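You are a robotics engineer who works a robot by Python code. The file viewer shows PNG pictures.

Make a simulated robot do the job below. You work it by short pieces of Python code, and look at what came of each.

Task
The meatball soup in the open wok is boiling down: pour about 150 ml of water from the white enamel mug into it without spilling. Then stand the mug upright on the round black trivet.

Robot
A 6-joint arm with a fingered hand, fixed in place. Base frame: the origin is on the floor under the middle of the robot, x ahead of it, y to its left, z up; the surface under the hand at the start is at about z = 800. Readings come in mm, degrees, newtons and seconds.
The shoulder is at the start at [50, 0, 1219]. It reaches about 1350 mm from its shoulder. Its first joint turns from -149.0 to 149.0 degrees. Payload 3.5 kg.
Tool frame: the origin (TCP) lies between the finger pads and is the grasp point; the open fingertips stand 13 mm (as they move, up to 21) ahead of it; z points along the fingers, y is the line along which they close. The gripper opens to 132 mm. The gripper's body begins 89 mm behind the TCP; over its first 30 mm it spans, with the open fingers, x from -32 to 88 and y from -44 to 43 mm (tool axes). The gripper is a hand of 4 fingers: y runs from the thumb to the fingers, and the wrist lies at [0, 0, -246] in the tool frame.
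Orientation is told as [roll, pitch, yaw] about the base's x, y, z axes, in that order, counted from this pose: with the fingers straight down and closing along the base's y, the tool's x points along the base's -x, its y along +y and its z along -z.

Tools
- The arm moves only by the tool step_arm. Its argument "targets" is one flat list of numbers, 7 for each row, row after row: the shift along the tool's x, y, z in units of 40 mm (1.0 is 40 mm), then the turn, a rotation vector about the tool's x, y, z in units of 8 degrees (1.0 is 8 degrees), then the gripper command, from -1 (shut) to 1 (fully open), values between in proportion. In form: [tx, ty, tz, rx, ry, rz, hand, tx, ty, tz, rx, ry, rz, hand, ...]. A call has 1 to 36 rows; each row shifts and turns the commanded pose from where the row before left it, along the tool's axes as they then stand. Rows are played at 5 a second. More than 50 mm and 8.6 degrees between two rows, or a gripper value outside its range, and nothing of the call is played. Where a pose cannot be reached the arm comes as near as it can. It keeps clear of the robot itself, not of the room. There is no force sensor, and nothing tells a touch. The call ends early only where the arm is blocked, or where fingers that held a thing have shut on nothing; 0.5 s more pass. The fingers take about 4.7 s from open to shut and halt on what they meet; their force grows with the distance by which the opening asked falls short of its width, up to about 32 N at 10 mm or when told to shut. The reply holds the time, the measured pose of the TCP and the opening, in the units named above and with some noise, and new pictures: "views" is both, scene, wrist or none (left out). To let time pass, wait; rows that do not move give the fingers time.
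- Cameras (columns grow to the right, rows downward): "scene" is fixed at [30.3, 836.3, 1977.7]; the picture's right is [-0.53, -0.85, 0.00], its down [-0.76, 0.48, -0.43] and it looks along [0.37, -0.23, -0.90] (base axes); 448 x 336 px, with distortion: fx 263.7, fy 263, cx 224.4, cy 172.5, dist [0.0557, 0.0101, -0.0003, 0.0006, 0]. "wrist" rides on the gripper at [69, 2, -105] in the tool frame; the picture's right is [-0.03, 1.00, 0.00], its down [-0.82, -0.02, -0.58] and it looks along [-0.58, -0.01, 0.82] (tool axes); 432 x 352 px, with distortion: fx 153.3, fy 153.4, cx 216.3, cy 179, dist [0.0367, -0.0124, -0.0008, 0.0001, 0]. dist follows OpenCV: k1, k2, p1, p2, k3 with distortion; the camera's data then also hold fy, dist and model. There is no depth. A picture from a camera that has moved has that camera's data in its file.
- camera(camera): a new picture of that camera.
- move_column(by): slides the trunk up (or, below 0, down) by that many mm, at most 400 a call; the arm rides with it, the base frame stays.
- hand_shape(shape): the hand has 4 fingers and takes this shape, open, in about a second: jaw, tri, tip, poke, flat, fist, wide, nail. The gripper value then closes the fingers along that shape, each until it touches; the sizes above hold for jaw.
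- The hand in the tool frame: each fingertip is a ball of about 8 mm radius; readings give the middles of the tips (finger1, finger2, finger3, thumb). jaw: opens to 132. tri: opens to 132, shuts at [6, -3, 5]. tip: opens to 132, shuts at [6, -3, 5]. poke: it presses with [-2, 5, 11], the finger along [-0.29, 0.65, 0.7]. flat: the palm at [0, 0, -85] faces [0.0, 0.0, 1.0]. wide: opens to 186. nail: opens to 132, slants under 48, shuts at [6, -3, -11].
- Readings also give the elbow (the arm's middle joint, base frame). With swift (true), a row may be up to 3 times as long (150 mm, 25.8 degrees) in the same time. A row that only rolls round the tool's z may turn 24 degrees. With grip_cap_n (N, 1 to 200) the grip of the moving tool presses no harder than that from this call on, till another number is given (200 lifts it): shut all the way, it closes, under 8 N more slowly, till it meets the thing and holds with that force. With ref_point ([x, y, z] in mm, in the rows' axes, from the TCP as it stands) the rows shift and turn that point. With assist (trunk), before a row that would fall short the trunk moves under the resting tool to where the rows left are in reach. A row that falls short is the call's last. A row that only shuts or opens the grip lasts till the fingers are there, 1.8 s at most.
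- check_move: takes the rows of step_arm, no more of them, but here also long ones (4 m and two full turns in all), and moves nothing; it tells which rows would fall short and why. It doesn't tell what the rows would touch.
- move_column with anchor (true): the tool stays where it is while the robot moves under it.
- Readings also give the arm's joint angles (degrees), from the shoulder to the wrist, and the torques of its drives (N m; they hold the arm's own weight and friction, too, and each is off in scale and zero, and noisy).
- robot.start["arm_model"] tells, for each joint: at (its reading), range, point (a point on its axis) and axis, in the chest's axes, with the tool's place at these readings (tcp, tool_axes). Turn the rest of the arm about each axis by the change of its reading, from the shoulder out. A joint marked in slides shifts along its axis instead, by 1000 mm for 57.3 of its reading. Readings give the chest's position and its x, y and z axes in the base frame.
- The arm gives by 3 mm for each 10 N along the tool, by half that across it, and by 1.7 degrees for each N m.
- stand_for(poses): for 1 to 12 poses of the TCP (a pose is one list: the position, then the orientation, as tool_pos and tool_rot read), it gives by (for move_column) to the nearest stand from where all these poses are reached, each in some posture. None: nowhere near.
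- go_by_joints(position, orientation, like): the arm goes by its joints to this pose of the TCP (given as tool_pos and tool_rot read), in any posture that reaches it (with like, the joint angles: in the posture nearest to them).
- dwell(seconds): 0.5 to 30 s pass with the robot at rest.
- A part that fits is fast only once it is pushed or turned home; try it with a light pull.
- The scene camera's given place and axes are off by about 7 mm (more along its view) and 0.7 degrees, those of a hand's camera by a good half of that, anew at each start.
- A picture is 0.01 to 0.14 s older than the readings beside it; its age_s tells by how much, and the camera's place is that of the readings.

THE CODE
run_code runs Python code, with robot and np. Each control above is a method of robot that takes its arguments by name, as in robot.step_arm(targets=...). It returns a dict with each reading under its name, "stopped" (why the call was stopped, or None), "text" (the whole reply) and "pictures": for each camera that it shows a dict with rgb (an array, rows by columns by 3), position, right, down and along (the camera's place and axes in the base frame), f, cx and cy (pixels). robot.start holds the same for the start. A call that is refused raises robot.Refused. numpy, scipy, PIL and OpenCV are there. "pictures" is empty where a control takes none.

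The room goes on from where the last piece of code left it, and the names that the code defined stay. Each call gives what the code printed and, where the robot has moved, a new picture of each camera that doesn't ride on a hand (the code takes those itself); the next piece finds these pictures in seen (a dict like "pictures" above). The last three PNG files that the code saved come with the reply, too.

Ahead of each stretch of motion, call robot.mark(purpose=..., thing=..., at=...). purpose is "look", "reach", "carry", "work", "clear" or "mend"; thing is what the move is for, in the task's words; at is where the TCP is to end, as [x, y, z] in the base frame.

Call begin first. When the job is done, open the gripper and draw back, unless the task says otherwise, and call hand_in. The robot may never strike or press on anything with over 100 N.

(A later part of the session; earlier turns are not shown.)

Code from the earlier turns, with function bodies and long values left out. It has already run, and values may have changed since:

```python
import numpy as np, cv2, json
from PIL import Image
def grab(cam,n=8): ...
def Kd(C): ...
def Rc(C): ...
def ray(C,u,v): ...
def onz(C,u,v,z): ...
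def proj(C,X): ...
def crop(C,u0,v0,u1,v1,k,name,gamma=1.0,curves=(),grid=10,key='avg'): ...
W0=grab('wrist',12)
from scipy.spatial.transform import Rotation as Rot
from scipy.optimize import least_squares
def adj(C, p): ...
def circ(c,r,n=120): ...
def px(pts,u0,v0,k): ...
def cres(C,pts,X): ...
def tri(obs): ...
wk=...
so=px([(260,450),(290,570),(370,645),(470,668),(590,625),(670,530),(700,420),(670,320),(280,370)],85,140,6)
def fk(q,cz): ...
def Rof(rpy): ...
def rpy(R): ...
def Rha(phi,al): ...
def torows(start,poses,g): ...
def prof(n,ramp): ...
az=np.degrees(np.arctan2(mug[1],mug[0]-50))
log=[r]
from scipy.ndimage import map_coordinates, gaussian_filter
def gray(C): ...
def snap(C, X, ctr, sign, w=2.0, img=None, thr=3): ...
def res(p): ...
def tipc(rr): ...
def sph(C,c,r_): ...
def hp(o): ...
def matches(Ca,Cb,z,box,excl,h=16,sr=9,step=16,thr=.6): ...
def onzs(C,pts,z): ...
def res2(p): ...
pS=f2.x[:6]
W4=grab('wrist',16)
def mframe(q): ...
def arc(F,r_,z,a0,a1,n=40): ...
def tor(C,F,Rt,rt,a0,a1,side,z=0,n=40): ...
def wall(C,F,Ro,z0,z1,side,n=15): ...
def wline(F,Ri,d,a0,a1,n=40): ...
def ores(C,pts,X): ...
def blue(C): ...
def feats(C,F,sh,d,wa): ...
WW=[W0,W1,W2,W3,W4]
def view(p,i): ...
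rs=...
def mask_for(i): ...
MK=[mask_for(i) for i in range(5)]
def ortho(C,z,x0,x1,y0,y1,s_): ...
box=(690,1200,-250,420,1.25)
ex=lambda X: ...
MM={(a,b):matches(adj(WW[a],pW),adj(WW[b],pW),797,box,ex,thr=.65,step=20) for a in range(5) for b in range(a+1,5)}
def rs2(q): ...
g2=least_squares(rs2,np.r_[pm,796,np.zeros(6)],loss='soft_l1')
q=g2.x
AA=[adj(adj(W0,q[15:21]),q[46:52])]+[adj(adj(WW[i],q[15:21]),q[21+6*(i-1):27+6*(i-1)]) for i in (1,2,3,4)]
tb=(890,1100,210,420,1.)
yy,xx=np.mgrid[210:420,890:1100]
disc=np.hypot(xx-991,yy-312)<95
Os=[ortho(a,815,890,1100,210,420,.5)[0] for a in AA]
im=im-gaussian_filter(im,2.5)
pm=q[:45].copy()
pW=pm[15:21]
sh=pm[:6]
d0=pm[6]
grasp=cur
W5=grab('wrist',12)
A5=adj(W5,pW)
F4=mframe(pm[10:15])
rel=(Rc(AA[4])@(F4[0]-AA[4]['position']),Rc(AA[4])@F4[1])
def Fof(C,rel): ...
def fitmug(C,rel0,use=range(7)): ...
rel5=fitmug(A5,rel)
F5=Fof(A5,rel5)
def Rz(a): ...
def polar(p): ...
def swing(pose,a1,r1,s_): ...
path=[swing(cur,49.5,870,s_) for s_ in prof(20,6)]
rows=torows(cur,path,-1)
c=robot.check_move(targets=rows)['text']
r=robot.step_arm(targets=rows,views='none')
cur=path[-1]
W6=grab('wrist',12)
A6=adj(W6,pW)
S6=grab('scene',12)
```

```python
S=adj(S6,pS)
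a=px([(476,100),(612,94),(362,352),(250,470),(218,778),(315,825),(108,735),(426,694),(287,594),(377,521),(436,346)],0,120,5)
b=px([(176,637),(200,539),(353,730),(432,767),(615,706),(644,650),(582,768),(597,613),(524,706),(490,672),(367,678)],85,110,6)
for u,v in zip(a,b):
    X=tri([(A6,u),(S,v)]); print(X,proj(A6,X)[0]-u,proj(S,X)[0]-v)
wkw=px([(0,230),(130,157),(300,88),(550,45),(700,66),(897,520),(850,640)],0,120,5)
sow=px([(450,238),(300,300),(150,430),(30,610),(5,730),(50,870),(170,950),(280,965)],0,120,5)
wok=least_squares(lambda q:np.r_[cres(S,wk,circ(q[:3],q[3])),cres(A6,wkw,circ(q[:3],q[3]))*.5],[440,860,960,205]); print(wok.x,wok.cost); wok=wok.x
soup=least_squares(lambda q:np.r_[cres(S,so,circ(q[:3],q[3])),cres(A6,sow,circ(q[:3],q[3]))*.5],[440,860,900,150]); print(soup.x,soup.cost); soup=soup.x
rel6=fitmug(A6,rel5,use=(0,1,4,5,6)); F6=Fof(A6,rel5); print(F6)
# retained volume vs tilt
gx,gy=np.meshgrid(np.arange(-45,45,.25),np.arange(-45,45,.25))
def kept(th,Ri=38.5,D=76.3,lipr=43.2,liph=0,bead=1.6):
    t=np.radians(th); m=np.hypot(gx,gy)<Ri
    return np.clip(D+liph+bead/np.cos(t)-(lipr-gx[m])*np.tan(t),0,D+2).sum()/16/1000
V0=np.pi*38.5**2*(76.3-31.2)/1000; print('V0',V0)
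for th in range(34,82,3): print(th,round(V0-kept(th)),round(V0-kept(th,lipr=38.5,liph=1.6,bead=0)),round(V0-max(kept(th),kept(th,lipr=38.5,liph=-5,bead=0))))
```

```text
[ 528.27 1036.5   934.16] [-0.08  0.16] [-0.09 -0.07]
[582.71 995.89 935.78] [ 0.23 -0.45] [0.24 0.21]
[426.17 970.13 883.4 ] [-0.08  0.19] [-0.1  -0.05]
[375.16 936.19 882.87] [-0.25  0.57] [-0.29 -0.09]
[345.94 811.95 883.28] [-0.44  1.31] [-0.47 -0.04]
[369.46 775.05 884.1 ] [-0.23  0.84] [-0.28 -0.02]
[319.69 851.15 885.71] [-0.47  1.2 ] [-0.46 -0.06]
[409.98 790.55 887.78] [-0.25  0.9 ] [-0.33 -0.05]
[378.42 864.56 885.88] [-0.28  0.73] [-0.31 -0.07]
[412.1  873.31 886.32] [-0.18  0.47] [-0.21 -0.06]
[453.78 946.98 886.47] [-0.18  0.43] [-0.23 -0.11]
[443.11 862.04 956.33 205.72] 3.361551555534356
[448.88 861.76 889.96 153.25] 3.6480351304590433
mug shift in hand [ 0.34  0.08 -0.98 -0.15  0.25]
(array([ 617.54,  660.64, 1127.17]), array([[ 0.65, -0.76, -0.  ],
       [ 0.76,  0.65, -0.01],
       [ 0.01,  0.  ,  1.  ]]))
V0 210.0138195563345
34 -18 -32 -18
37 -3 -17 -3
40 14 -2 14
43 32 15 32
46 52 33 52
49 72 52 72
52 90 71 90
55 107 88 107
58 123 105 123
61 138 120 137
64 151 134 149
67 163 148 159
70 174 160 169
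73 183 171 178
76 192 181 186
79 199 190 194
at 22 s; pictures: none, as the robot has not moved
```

```python
robot.mark(purpose='carry',thing='white enamel mug',at=[385,845,1061])
r=robot.move_column(by=-30); log.append(r); cur=(cur[0]+[0,0,-30],cur[1]); print(r['tool_pos'],r['tool_rot'],r['stopped'])
Wz=(cur[0]-246.3*cur[1][:,2])[2]
mt=(grasp[1].T@(F4[0]-grasp[0]),grasp[1].T@Rz(az))   # mug frame in tool frame
def Fm(pose): return pose[0]+pose[1]@mt[0],pose[1]@mt[1]
PSI=-50; lipt=mt[0]+mt[1]@(43.2*np.array([np.cos(np.radians(PSI)),np.sin(np.radians(PSI)),0]))
def pourpose(lipxy,phi,th):
    a=np.radians(phi+PSI); R=Rot.from_rotvec(np.radians(th)*np.array([-np.sin(a),np.cos(a),0])).as_matrix()@Rha(phi,20)
    p=np.r_[lipxy-(R@lipt)[:2],Wz+246.3*R[2,2]]; return p,R
phi0=np.degrees(np.arctan2(cur[1][1,2],cur[1][0,2])); lip0=(cur[0]+cur[1]@lipt)[:2]
print(pourpose(lip0,phi0,0)[0]-cur[0])
PHI=55; LIP=wok[:2]-18*np.array([np.cos(np.radians(PHI+PSI)),np.sin(np.radians(PHI+PSI))])
def clear(pose):
    F=Fm(pose); X=np.vstack([arc(F,41,-79,0,360),arc(F,45,0,0,360),arc(F,78,-15,8,24,4),arc(F,70,-55,8,24,4),pose[0]+np.array([[x,y,z] for x in(-35,35) for y in(-82,82) for z in(-138,-80,-30)]+[[88,y,-105] for y in(-44,44)])@pose[1].T])
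    rr=np.hypot(*(X[:,:2]-wok[:2]).T); return (X[:,2]-np.interp(rr,[0,150,206,215,230],[898,898,958,958,850])).min()
n1=13; s1=np.r_[prof(n1,5),np.ones(36-n1)]
w=np.r_[np.zeros(5),1,2.5,3.8,4.5,4.5,4.5,4,3.3,2.6,2.1,np.full(17,1.62),1.1,.56,0,0]; ths=np.cumsum(w); print(ths)
path=[pourpose(lip0+(LIP-lip0)*s_,phi0+(PHI-phi0)*s_,t) for s_,t in zip(s1,ths)]
for P_,t in list(zip(path,ths))[::2]:
    Wc_=P_[0]-246.3*P_[1][:,2]; print(round(t,1),'lip',P_[0]+P_[1]@lipt,'clear',round(clear(P_)),'wrist',np.array(polar(Wc_)))
rows=torows(cur,path,-1); print(robot.check_move(targets=rows)['text'])
```

```text
[616.7, 661.6, 1062.5] [0.5, 70.5, -130.0] None
[-0.  0.  0.]
[ 0.    0.    0.    0.    0.    1.    3.5   7.3  11.8  16.3  20.8  24.8  28.1  30.7  32.8  34.42 36.04 37.66 39.28 40.9  42.52 44.14 45.76 47.38 49.   50.62
 52.24 53.86 55.48 57.1  58.72 60.34 61.44 62.   62.   62.  ]
0.0 lip [ 657.5   661.63 1095.81] clear 92 wrist [ 49.67 638.54]
0.0 lip [ 632.91  682.68 1095.81] clear 59 wrist [ 52.34 639.02]
0.0 lip [ 583.14  725.27 1095.81] clear 59 wrist [ 57.7  644.31]
3.5 lip [ 528.53  772.01 1084.12] clear 86 wrist [ 63.17 658.21]
11.8 lip [ 474.42  818.32 1057.39] clear 83 wrist [ 67.75 681.12]
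20.8 lip [ 435.22  851.88 1030.49] clear 59 wrist [ 70.28 703.94]
28.1 lip [ 425.18  860.47 1010.72] clear 44 wrist [ 70.04 714.98]
32.8 lip [425.18 860.47 999.13] clear 36 wrist [ 69.21 719.91]
36.0 lip [425.18 860.47 991.7 ] clear 31 wrist [ 68.61 723.63]
39.3 lip [425.18 860.47 984.76] clear 27 wrist [ 67.98 727.62]
42.5 lip [425.18 860.47 978.34] clear 24 wrist [ 67.34 731.86]
45.8 lip [425.18 860.47 972.45] clear 21 wrist [ 66.68 736.37]
49.0 lip [425.18 860.47 967.11] clear 19 wrist [ 66.   741.12]
52.2 lip [425.18 860.47 962.33] clear 18 wrist [ 65.32 746.12]
55.5 lip [425.18 860.47 958.15] clear 17 wrist [ 64.62 751.35]
58.7 lip [425.18 860.47 954.56] clear 17 wrist [ 63.93 756.8 ]
61.4 lip [425.18 860.47 952.01] clear 18 wrist [ 63.34 761.54]
62.0 lip [425.18 860.47 951.54] clear 18 wrist [ 63.22 762.53]
rows 36 max mm 38.2559874647036 max deg 4.543300141162253
every row is in reach
fingertips at the last pose, as now bent (base frame): [[410.0, 841.0, 946.0], [379.0, 827.0, 935.0], [341.0, 882.0, 996.0], [374.0, 893.0, 1004.0]]
at 23 s; pictures: scene
```

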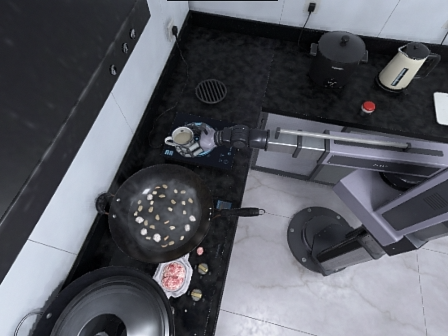

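```python
LIP=LIP+[6,9]
path=[pourpose(lip0+(LIP-lip0)*s_,phi0+(PHI-phi0)*s_,t) for s_,t in zip(s1,ths)]
rows=torows(cur,path,-1); assert 'every row' in robot.check_move(targets=rows)['text']
robot.mark(purpose='work',thing='pour water from the white enamel mug into the wok',at=path[-1][0].round().tolist())
r=robot.step_arm(targets=rows,views='both'); print(r['text']); log.append(r); cur=path[-1]; print(cur[0],rpy(cur[1]))
Wa=r['pictures']['wrist']; Sa=r['pictures']['scene']
W7=grab('wrist',10); A7=adj(W7,pW); F7=Fof(A7,rel5); print('tilt',np.degrees(np.arccos(F7[1][2,2])))
crop(Wa,0,0,432,352,3,'a.png',grid=20,gamma=.8)
crop(A7,140,85,310,240,7,'b.png',curves=[(f_[1],(255,0,0)) for f_ in feats(A7,F7,sh,d0,80)[:7]])
crop(Sa,85,140,275,280,6,'c.png',gamma=.6)
```

```text
rows 36 max mm 38.36424799568328 max deg 4.543300141162253
t: 30.7
tool_pos: [382.4, 865.2, 976.0]
tool_rot: [-44.5, 14.9, -159.7]
width: 69.5
shape: jaw
fingertips: [[18.0, 42.1, 4.8], [-17.9, 45.9, 5.8], [-17.6, -44.0, 5.1], [18.4, -42.6, 3.1]]
joint angles: [-63.0, 0.0, 8.0, 8.7, 29.4, -52.4, 116.4]
joint torques: [0.39, -0.13, -0.03, -0.05, 0.77, 1.05, -0.02]
elbow: [355.3, 598.4, 1145.5]
joints allow a turn about the tool's z of: [50.0, -280.0]
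trunk travel left (down, up): [-810.0, 160.0]
chest position: [0.1, -0.1, 1145.6]
chest axes: [[1.0, 0.0, -0.0001], [0.0, 1.0, -0.0002], [0.0001, 0.0002, 1.0]]
[379.61 865.97 974.1 ] [ -44.27   14.3  -159.31]
tilt 61.54027217144292
at 31 s; pictures: scene, a.png, b.png, c.png
```

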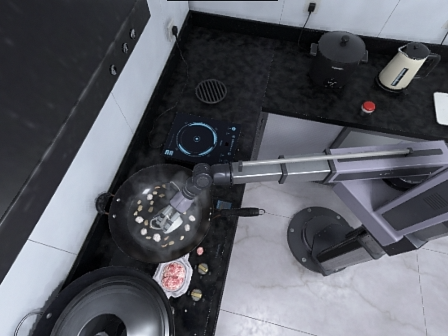

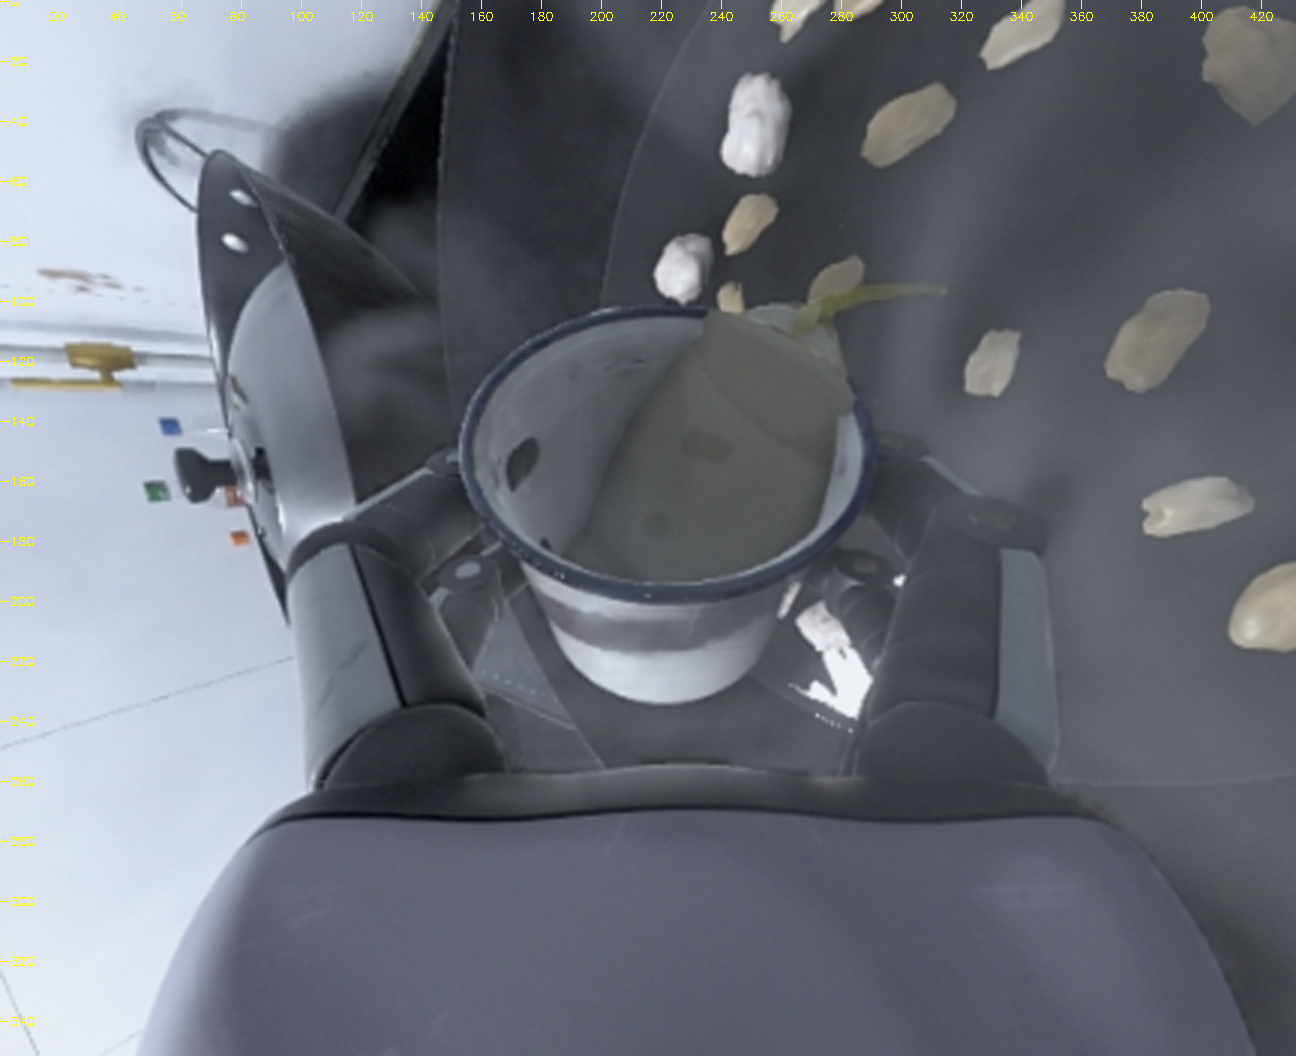

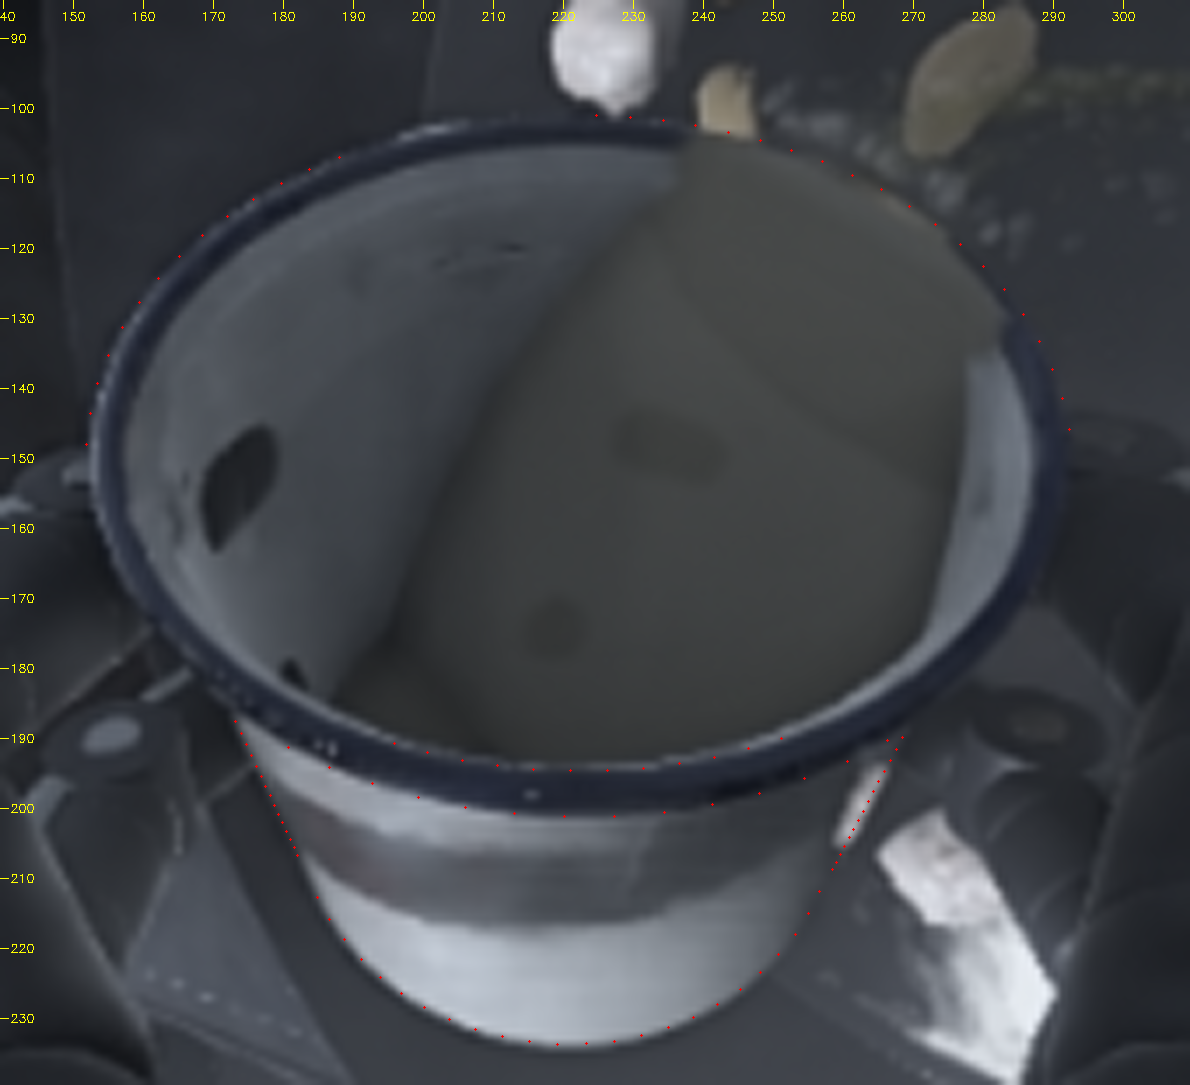

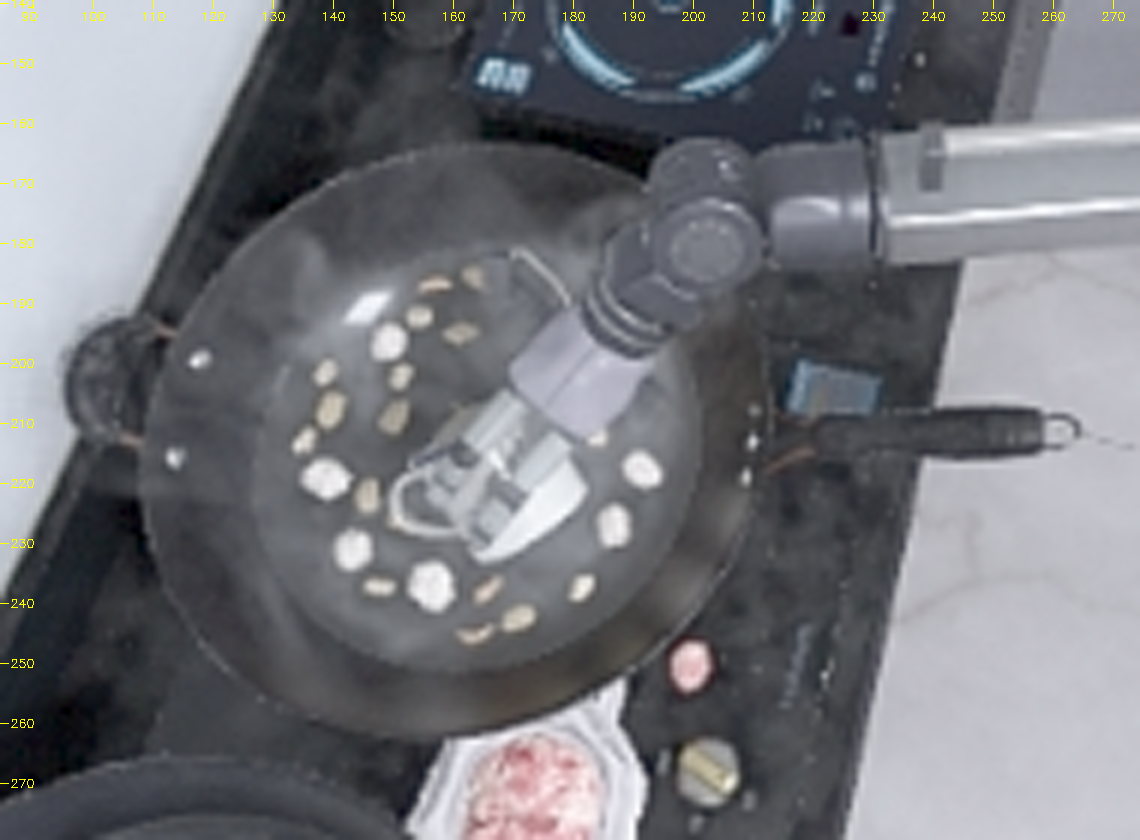

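```python
W8=grab('wrist',10); A8=adj(W8,pW); rel8=fitmug(A8,rel5,use=(0,1,4,5,6)); F8=Fof(A8,rel5)
def tiltinfo(F):
    u=F[1].T@[0,0,1.]; return np.degrees(np.arccos(u[2])),np.degrees(np.arctan2(-u[1],-u[0]))
print(tiltinfo(F8),tiltinfo(Fof(A8,rel8)))
def volplane(F,d,Ri=38.5,D=76.3):
    u=F[1].T@[0,0,1.]; m=np.hypot(gx,gy)<Ri; return np.clip(D+d-(u[0]*gx[m]+u[1]*gy[m])/u[2],0,D+1).sum()/16/1000
from scipy.optimize import brentq
def wl_for(F,V):
    d=brentq(lambda d:volplane(F,d)-V,-300,50); X=wline(F,38.5,d,-180,180,260); zz=(X-F[0])@F[1][:,2]; return X[(zz<1)&(zz>-76.3)]
crop(A8,150,92,300,210,8,'a.png',gamma=.6,curves=[(wl_for(F8,60),(255,0,0)),(wl_for(F8,80),(0,255,0)),(wl_for(F8,100),(0,160,255)),(arc(F8,38.5,-76.3,-100,100),(255,255,0))])
im=W8['avg'][92:210,150:300]; im=np.clip((im-35)*4,0,255)
crop({'avg':np.clip((W8['avg']-35)*4,0,255)},150,92,300,210,8,'b.png')
crop(W8,0,0,432,352,3,'c.png',key='rgb',grid=0)
```

```text
mug shift in hand [-0.22 -0.13  0.33 -0.09 -0.01]
(np.float64(61.53941120904669), np.float64(-50.7269942459392)) (np.float64(61.46206881848859), np.float64(-50.69771064465366))
at 34 s; pictures: a.png, b.png, c.png
```

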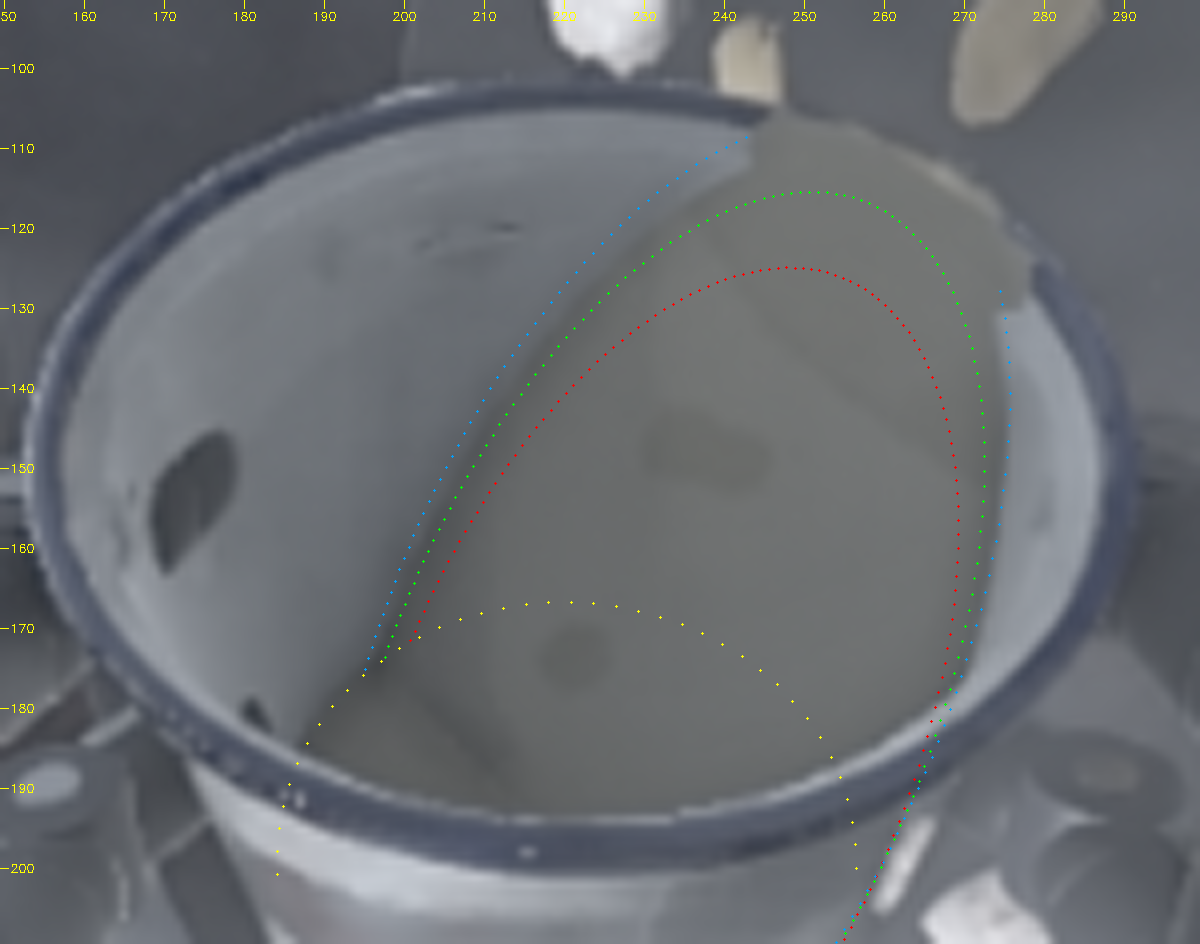

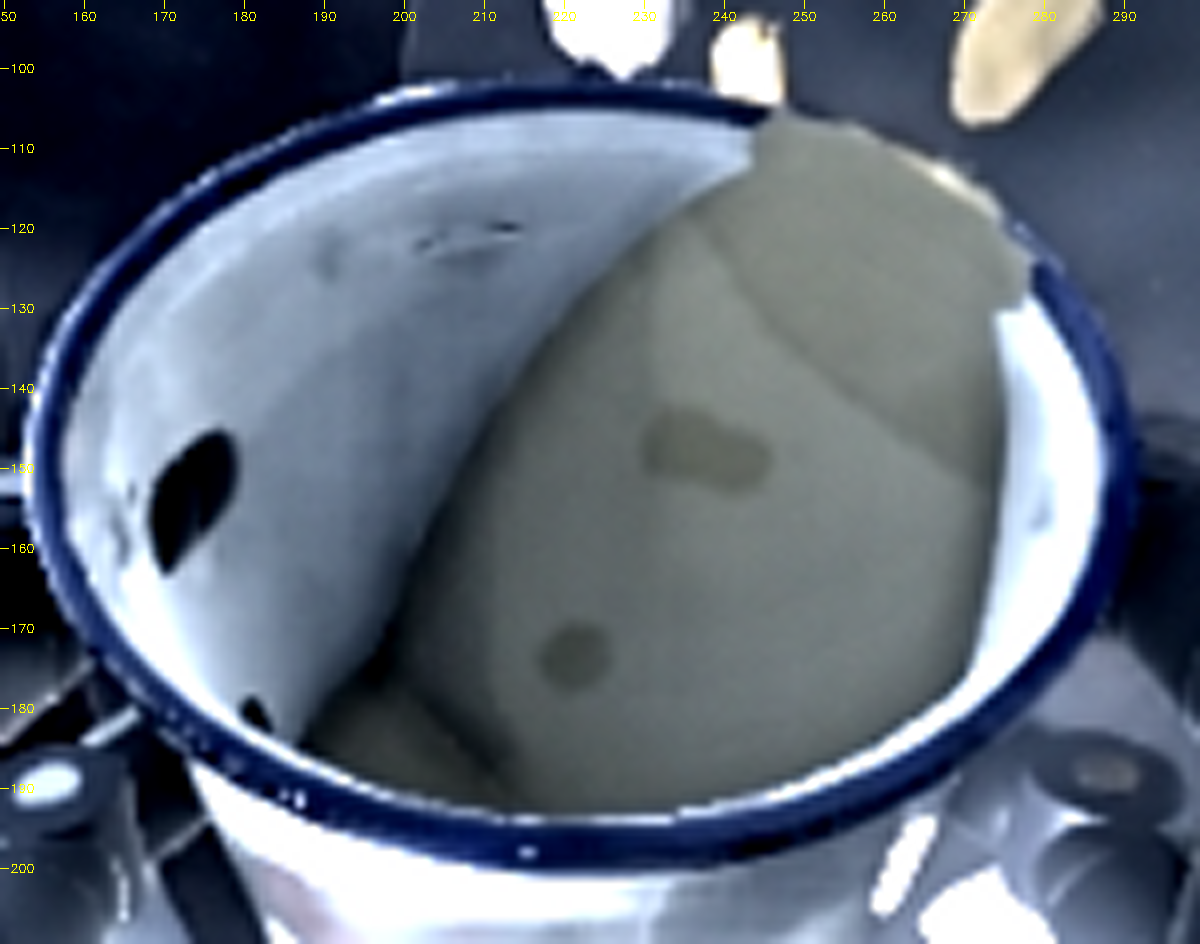

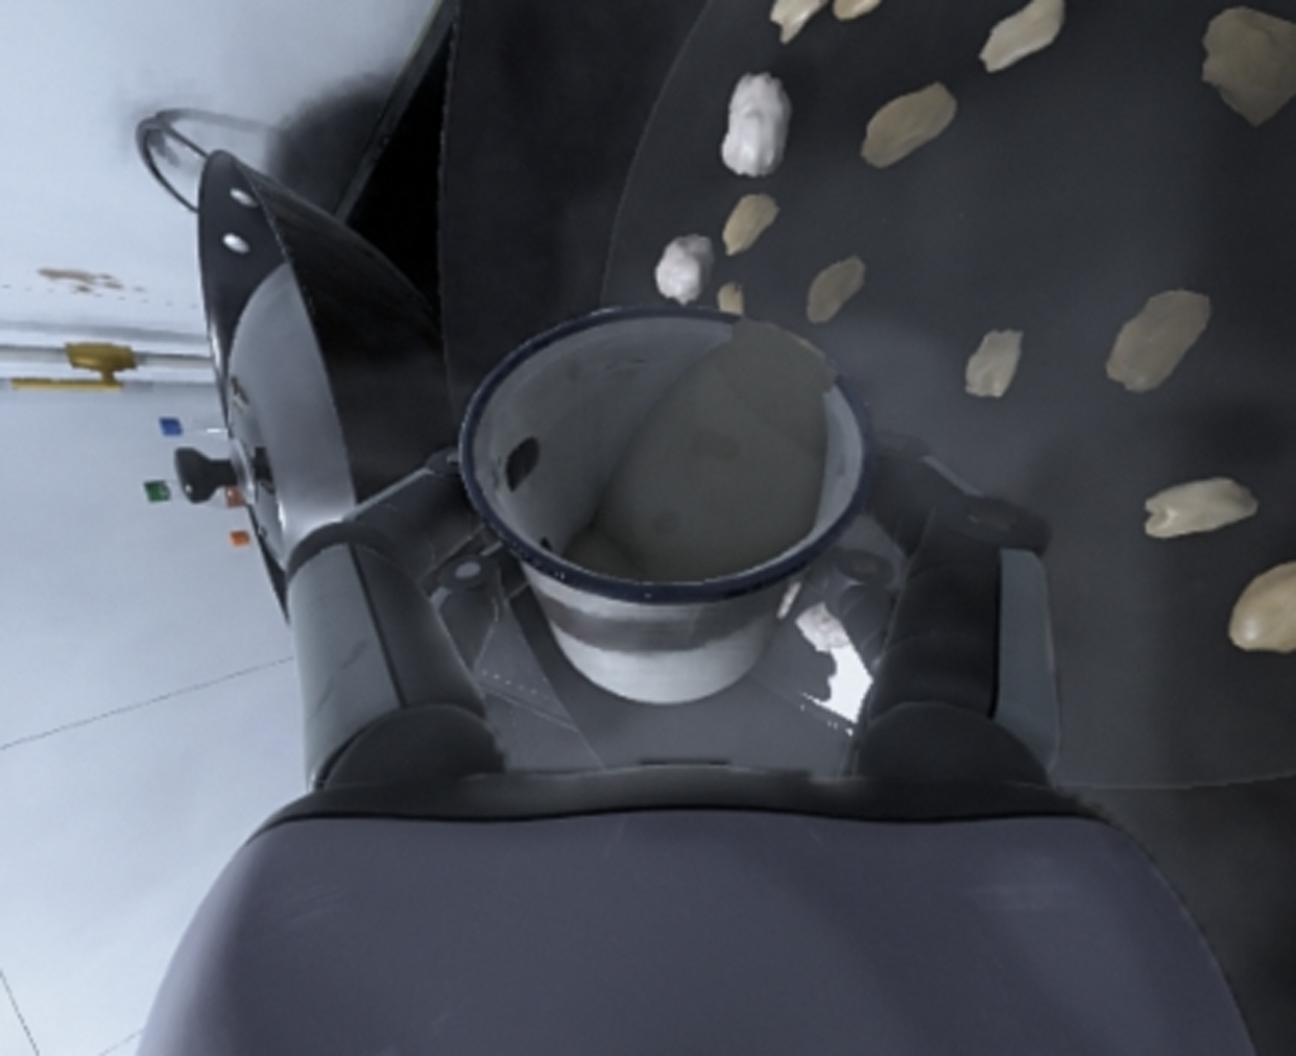

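```python
side=px([(400,610),(430,530),(470,450),(520,370),(570,305),(620,255),(680,207),(745,175),(996,320),(1004,400),(1002,500),(992,590),(975,665)],150,92,8)
bot=px([(380,648),(340,692),(303,740)],150,92,8)
def inm(C,F,pts,d): return (onzs(C,pts,F[0][2]+d*F[1][2,2])-F[0])@F[1]
for F in (F8,Fof(A8,rel8)):
    for fix in (None,38.0,38.5,39):
        g=least_squares(lambda x:np.r_[np.hypot(*inm(A8,F,side,x[0])[:,:2].T)-x[1],0 if fix is None else (x[1]-fix)*100],[-68,38.5])
        D=-inm(A8,F,bot,g.x[0])[:,2]; Ri=g.x[1]
        print(g.x,'res',g.fun[:-1].std().round(2),'D',D,'left',round(volplane(F,g.x[0],Ri,D.mean()),1),'V0',round(np.pi*Ri**2*(D.mean()-31.3)/1000,1),'liph',round(g.x[0]+Ri*np.tan(np.radians(tiltinfo(F)[0])),1))
print(np.c_[np.hypot(*inm(A8,F8,side,-68.5)[:,:2].T),inm(A8,F8,side,-68.5)[:,2]])
w4=px([(275,660),(300,585),(350,520),(400,470),(500,418),(650,392),(800,415),(900,470),(975,540),(1020,610),(1034,665)],140,90,8)
g=least_squares(lambda x:np.hypot(*inm(AA[4],F4,w4,x[0])[:,:2].T)-x[1],[-31,38.5]); print('start level',g.x,g.fun)
```

```text
[-71.18  39.67] res 0.36 D [75.01 85.85 97.87] left 118.9 V0 271.6 liph 2.0
[-67.26  38.  ] res 0.69 D [72.63 83.29 95.11] left 110.1 V0 237.6 liph 2.8
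[-68.43  38.5 ] res 0.55 D [73.34 84.05 95.94] left 112.7 V0 247.5 liph 2.6
[-69.6  39. ] res 0.43 D [74.05 84.82 96.76] left 115.3 V0 257.6 liph 2.3
[-70.2   39.31] res 0.31 D [74.56 85.34 97.29] left 117.3 V0 264.3 liph 2.1
[-67.12  38.  ] res 0.56 D [72.69 83.32 95.11] left 110.4 V0 237.7 liph 2.8
[-68.29  38.5 ] res 0.42 D [73.4  84.09 95.94] left 113.0 V0 247.6 liph 2.5
[-69.47  39.  ] res 0.33 D [74.12 84.86 96.77] left 115.6 V0 257.8 liph 2.2
[[ 37.45 -66.55]
 [ 38.18 -54.53]
 [ 38.46 -42.66]
 [ 38.61 -31.2 ]
 [ 38.7  -22.2 ]
 [ 38.57 -15.22]
 [ 38.55  -8.5 ]
 [ 38.38  -3.29]
 [ 39.04  -2.61]
 [ 38.98  -7.21]
 [ 39.1  -13.63]
 [ 39.44 -20.02]
 [ 39.6  -26.03]]
start level [-33.06  39.27] [-0.03 -0.19 -0.78 -0.15  0.01  0.24  0.47 -0.26 -0.14  0.44  0.4 ]
at 34 s; pictures: none, as the robot has not moved
```

```python
bot2=px([(388,668),(425,695),(470,737),(510,780)],150,92,8)
F=Fof(A8,rel8); t0=tiltinfo(F)[0]
for Ri,ds in ((38.5,-31.3),(39.,-32.4),(39.4,-33.2)):
    d=least_squares(lambda x:np.hypot(*inm(A8,F,side,x[0])[:,:2].T)-Ri,[-68]).x[0]
    D1=-inm(A8,F,bot2,d)[:,2]; D2=least_squares(lambda x:ores(A8,bot,arc(F,Ri-.5,-x[0],0,120)),[76]).x[0]
    lh=d+Ri*np.tan(np.radians(t0))
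    for D in (D1.mean(),):
        V0=np.pi*Ri**2*(D+ds)/1000
        print(Ri,D1,round(D2,1),'V0',round(V0),'poured',round(V0-volplane(F,d,Ri,D)),{t:round(V0-kept(t,Ri,D,Ri,lh,0)) for t in (66,67,68,69,70)})
```

```text
38.5 [74.78 73.38 72.81 72.94] 72.9 V0 196 poured 114 {66: 134, 67: 138, 68: 141, 69: 145, 70: 149}
39.0 [75.5  74.1  73.52 73.65] 73.8 V0 200 poured 115 {66: 135, 67: 140, 68: 144, 69: 147, 70: 151}
39.4 [76.08 74.67 74.09 74.22] 74.5 V0 203 poured 117 {66: 137, 67: 141, 68: 145, 69: 149, 70: 153}
at 34 s; pictures: none, as the robot has not moved
```

```python
path=[pourpose(LIP,PHI,62+8*s_) for s_ in np.r_[prof(4,1),np.ones(5)]]; print([round(clear(P_)) for P_ in path])
rows=torows(cur,path,-1); assert 'every row' in robot.check_move(targets=rows)['text']
robot.mark(purpose='work',thing='pour water from the white enamel mug into the wok',at=path[-1][0].round().tolist())
r=robot.step_arm(targets=rows,views='wrist'); print(r['text']); log.append(r); cur=path[-1]; print(cur[0],rpy(cur[1]))
crop(r['pictures']['wrist'],0,0,432,352,3,'a.png',grid=20,gamma=.8)
```

```text
[19, 21, 23, 24, 24, 24, 24, 24, 24]
rows 9 max mm 1.4820780265384976 max deg 2.5084604767016545
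t: 39.6
tool_pos: [385.6, 867.9, 975.4]
tool_rot: [-46.3, 7.1, -159.7]
width: 69.5
shape: jaw
fingertips: [[18.0, 42.1, 4.8], [-17.9, 45.9, 5.8], [-17.6, -44.0, 5.1], [18.4, -42.6, 3.1]]
joint angles: [-61.4, 0.0, 8.5, 9.2, 35.4, -57.3, 117.5]
joint torques: [0.54, -0.15, 0.09, 0.13, 0.81, 0.65, 0.06]
elbow: [381.3, 605.8, 1145.0]
joints allow a turn about the tool's z of: [50.0, -290.0]
trunk travel left (down, up): [-810.0, 160.0]
chest position: [0.1, -0.1, 1145.6]
chest axes: [[1.0, 0.0, -0.0001], [0.0, 1.0, -0.0002], [0.0001, 0.0002, 1.0]]
[383.23 866.29 976.39] [ -46.44    6.59 -159.71]
at 40 s; pictures: scene, a.png
```

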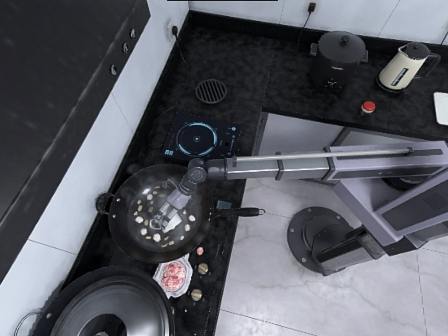

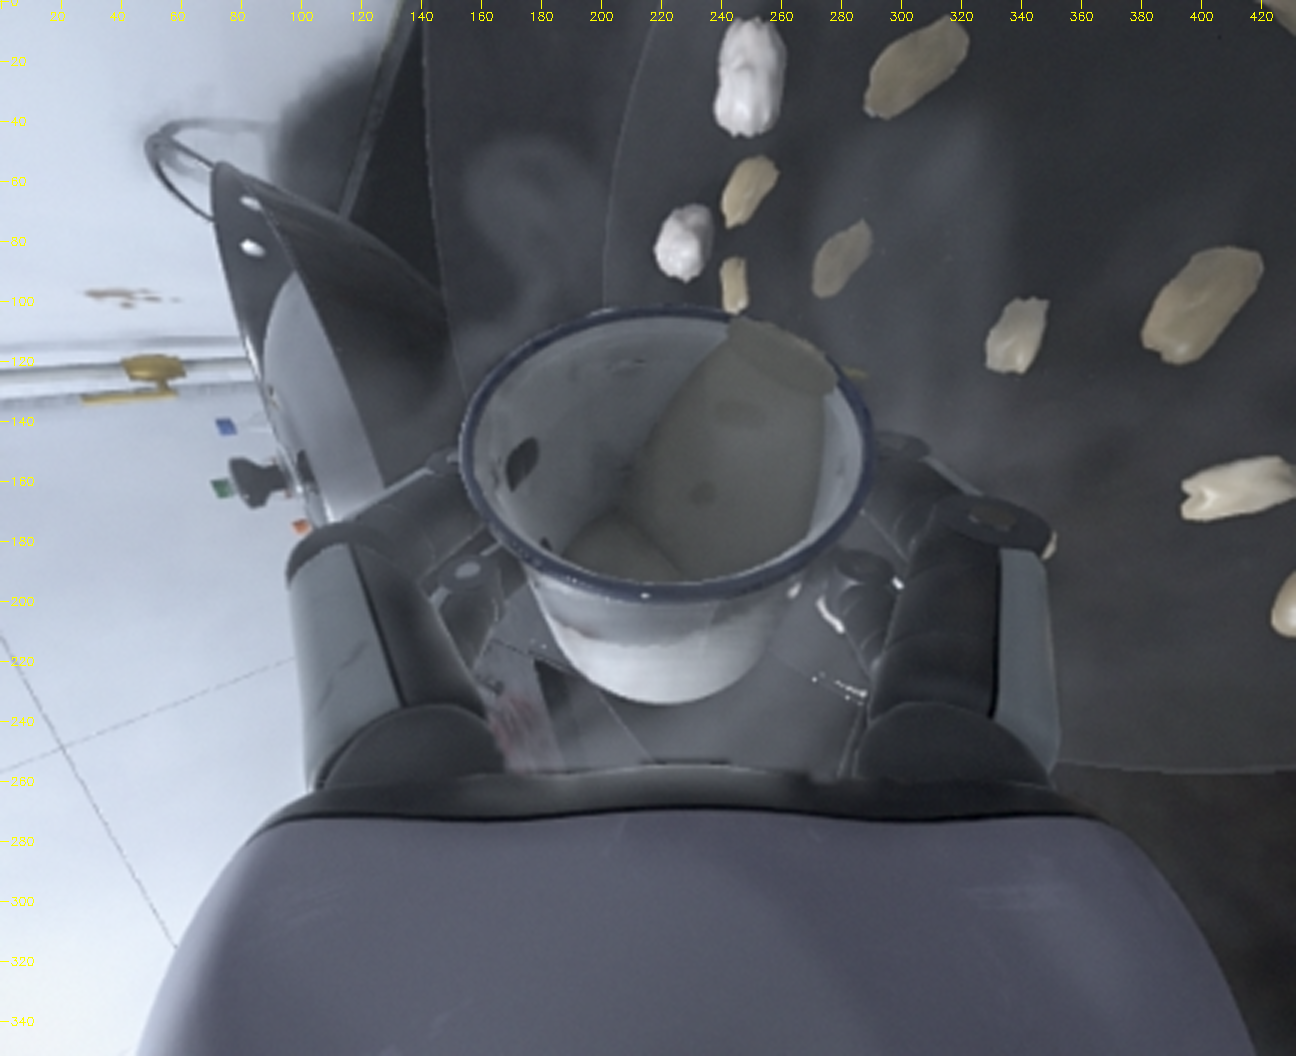

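```python
W9=grab('wrist',8); A9=adj(W9,pW); F9=Fof(A9,rel8); print(tiltinfo(F9))
def wl_for(F,V,Ri=39.,D=74.5):
    d=brentq(lambda d:volplane(F,d,Ri,D)-V,-300,50); X=wline(F,Ri,d,-180,180,260); zz=(X-F[0])@F[1][:,2]; return X[(zz<1)&(zz>-D)]
V0=np.pi*39**2*(74.5-32.4)/1000; print(V0)
B=dict(A9); B['avg']=np.clip((W9['avg']-35)*3.5,0,255)
crop(B,150,92,300,210,8,'a.png',curves=[(wl_for(F9,V0-165),(255,0,0)),(wl_for(F9,V0-150),(0,255,0)),(wl_for(F9,V0-135),(0,90,255))])
```

```text
(np.float64(69.63145905464424), np.float64(-50.26926679450767))
201.16905813923418
at 43 s; pictures: a.png
```

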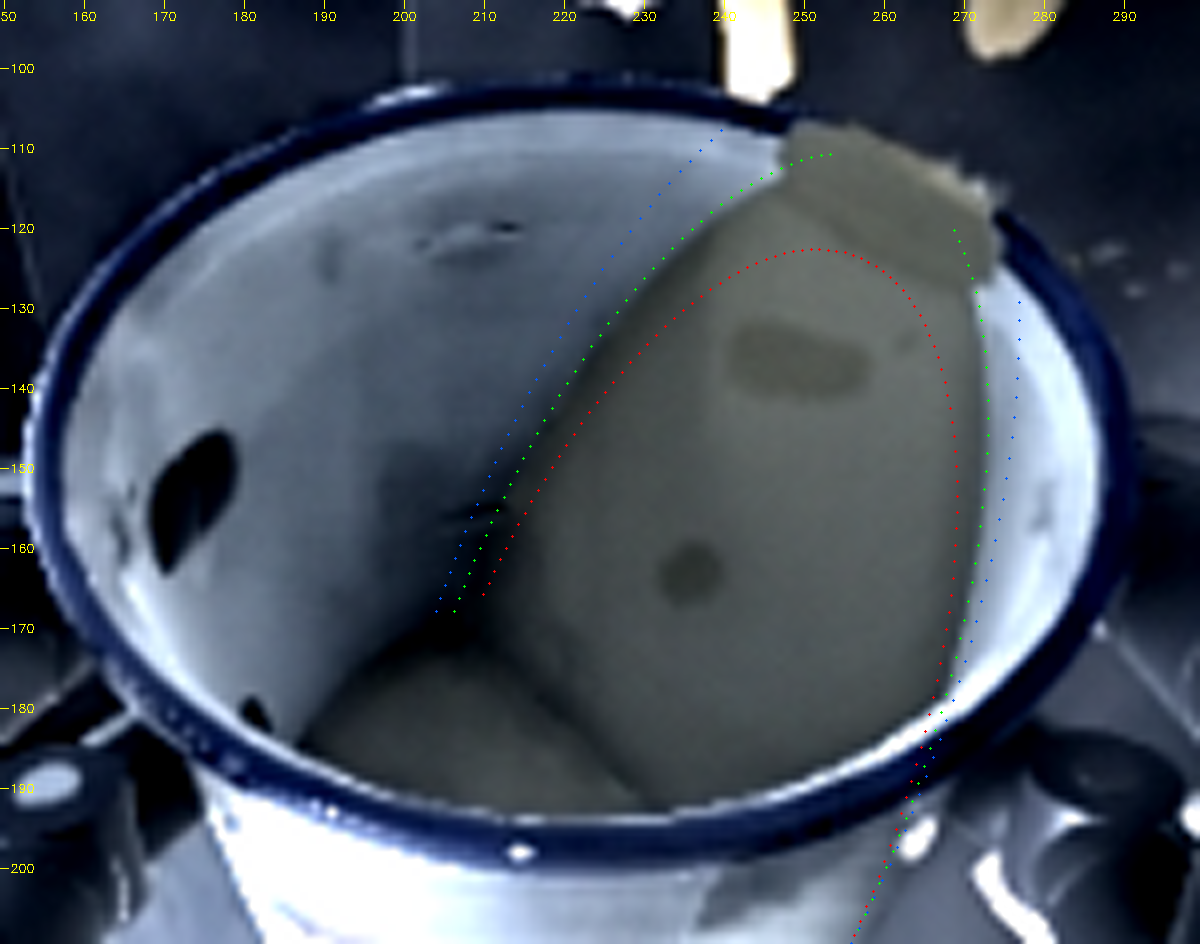

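```python
path=[pourpose(LIP,PHI,70*(1-s_)) for s_ in prof(14,3)]; print([round(clear(P_)) for P_ in path])
rows=torows(cur,path,-1); assert 'every row' in robot.check_move(targets=rows)['text']
robot.mark(purpose='work',thing='right the white enamel mug over the wok',at=path[-1][0].round().tolist())
r=robot.step_arm(targets=rows,views='none'); print(r['text']); log.append(r); cur=path[-1]; print(cur[0],rpy(cur[1]))
W10=grab('wrist',10); A10=adj(W10,pW); rel10=fitmug(A10,rel5,use=(0,1,4,5,6)); F10=Fof(A10,rel10); print(tiltinfo(F10))
crop(A10,145,92,300,240,7,'a.png',curves=[(wline(F10,39,-32.4-v/4.778,-75,75,22),c_) for v,c_ in((0,(255,255,0)),(125,(0,90,255)),(150,(0,255,0)),(175,(255,0,0)))])
crop(A10,145,92,300,240,7,'b.png')
```

```text
[23, 20, 18, 17, 20, 25, 33, 43, 55, 70, 87, 104, 116, 117]
rows 14 max mm 14.270492615728932 max deg 6.16674620386789
t: 48.7
tool_pos: [389.3, 867.2, 1061.1]
tool_rot: [1.1, 70.0, -123.9]
width: 69.5
shape: jaw
fingertips: [[18.0, 42.1, 4.8], [-17.9, 45.9, 5.8], [-17.6, -44.0, 5.1], [18.4, -42.6, 3.1]]
joint angles: [-73.1, 0.0, 6.2, 6.8, -40.7, -26.8, 133.5]
joint torques: [0.02, -0.19, 0.22, -0.13, -0.51, 1.08, 0.07]
elbow: [223.7, 582.2, 1143.9]
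joints allow a turn about the tool's z of: [0.0, 0.0]
trunk travel left (down, up): [-810.0, 160.0]
chest position: [0.1, -0.2, 1145.6]
chest axes: [[1.0, 0.0, -0.0001], [0.0, 1.0, -0.0001], [0.0001, 0.0001, 1.0]]
[ 387.08  866.62 1060.76] [   0.   70. -125.]
mug shift in hand [ 0.53  0.02 -1.5  -0.08  0.35]
(np.float64(0.17664513977207916), np.float64(25.89753993848726))
at 49 s; pictures: scene, a.png, b.png
```

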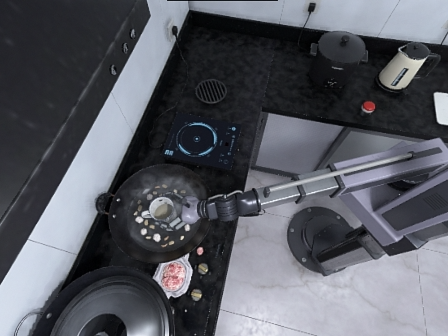

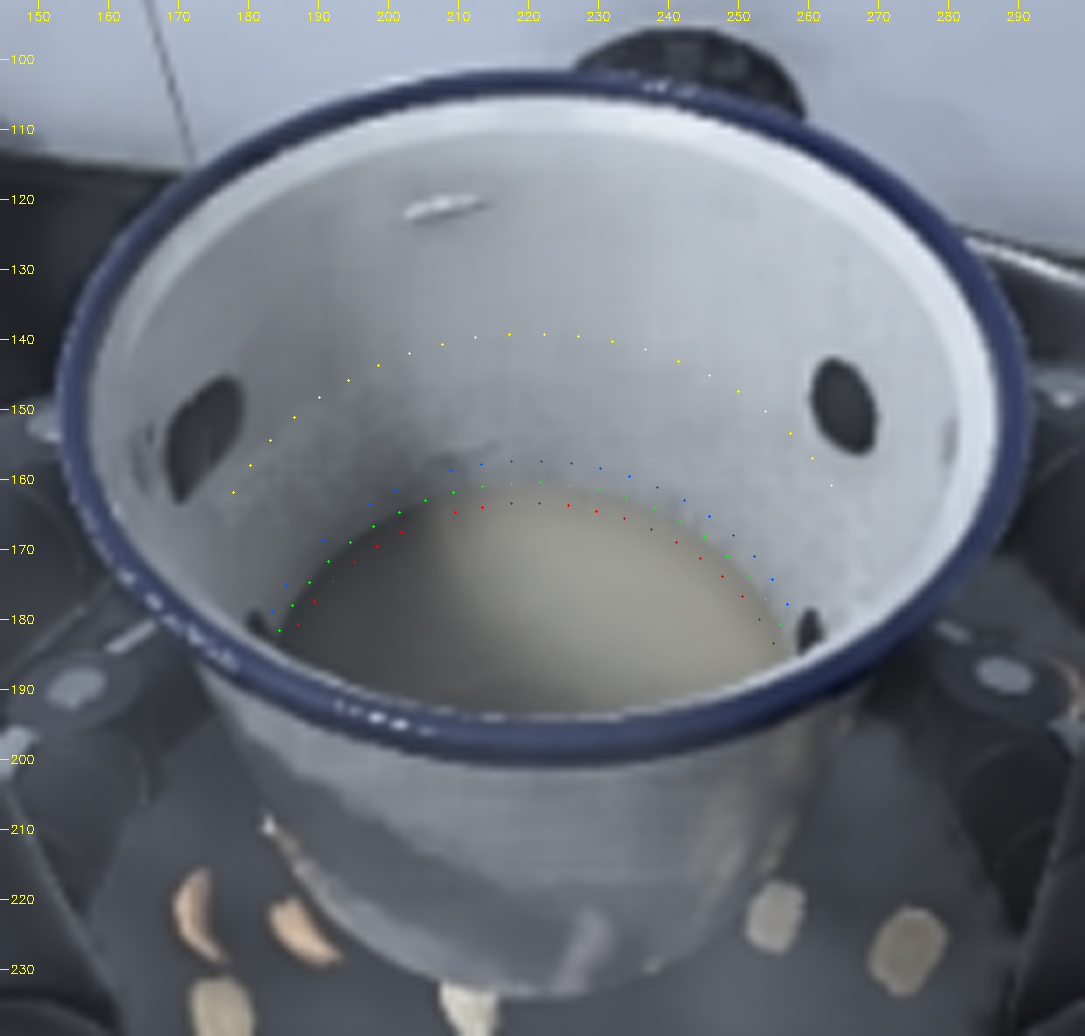

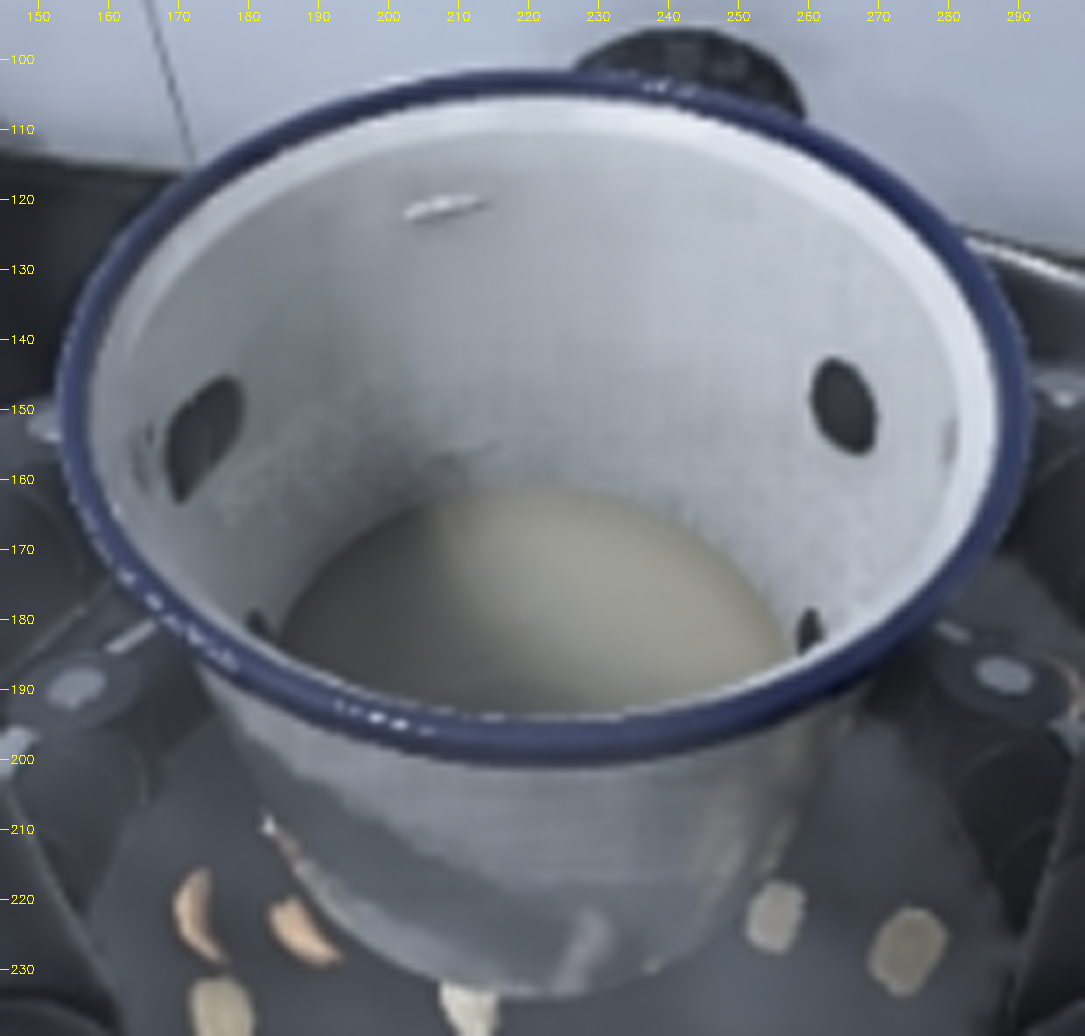

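```python
TV=np.array([990.0,312.5,857.]); a1,r1=polar(TV); a0,r0=polar(cur[0])
path=[(swing(cur,a1,r1,s_)[0],Rha(PHI+(a1-PHI)*s_,20)) for s_ in prof(24,5)]; print(min(clear(P_) for P_ in path))
rows=torows(cur,path,-1); assert 'every row' in robot.check_move(targets=rows)['text']
robot.mark(purpose='carry',thing='white enamel mug to the round black trivet',at=TV.round().tolist())
r=robot.step_arm(targets=rows,views='none'); print(r['text']); log.append(r); cur=path[-1]; print(cur[0],rpy(cur[1]))
W11=grab('wrist',8); A11=adj(W11,pW); F11=Fof(A11,rel5); print(F11[0],tiltinfo(F11))
crop(A11,0,0,432,352,3,'a.png',grid=20,gamma=.7,curves=[(circ([990.5,312,813],89),(255,0,0)),(circ([*F11[0][:2],813],41),(0,255,0))])
```

```text
58.805914260992836
rows 24 max mm 44.13483136052942 max deg 1.870758689369662
t: 49.5
tool_pos: [405.0, 861.4, 1061.0]
tool_rot: [1.2, 70.0, -124.5]
width: 69.5
shape: jaw
fingertips: [[18.0, 42.1, 4.8], [-17.9, 45.9, 5.8], [-17.6, -44.0, 5.1], [18.4, -42.6, 3.1]]
joint angles: [-72.1, 0.0, 6.3, 6.9, -40.1, -26.6, 132.9]
joint torques: [-0.07, -0.15, -0.27, -0.27, -0.54, 1.02, 0.08]
elbow: [238.4, 580.2, 1144.7]
out of reach, approached as far as the arm can: row 3 (row 3: the arm can't take that pose from this posture; short by 26.0 mm and 1.0 degrees)
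joints allow a turn about the tool's z of: [40.0, -300.0]
trunk travel left (down, up): [-810.0, 160.0]
chest position: [-0.1, -0.1, 1145.6]
chest axes: [[1.0, 0.0, 0.0001], [0.0, 1.0, -0.0002], [-0.0001, 0.0002, 1.0]]
[ 990.    312.5  1060.76] [  -0.     70.   -161.61]
[ 404.01  861.78 1095.72] (np.float64(0.3276292869288384), np.float64(179.30960899135198))
at 50 s; pictures: scene, a.png
```

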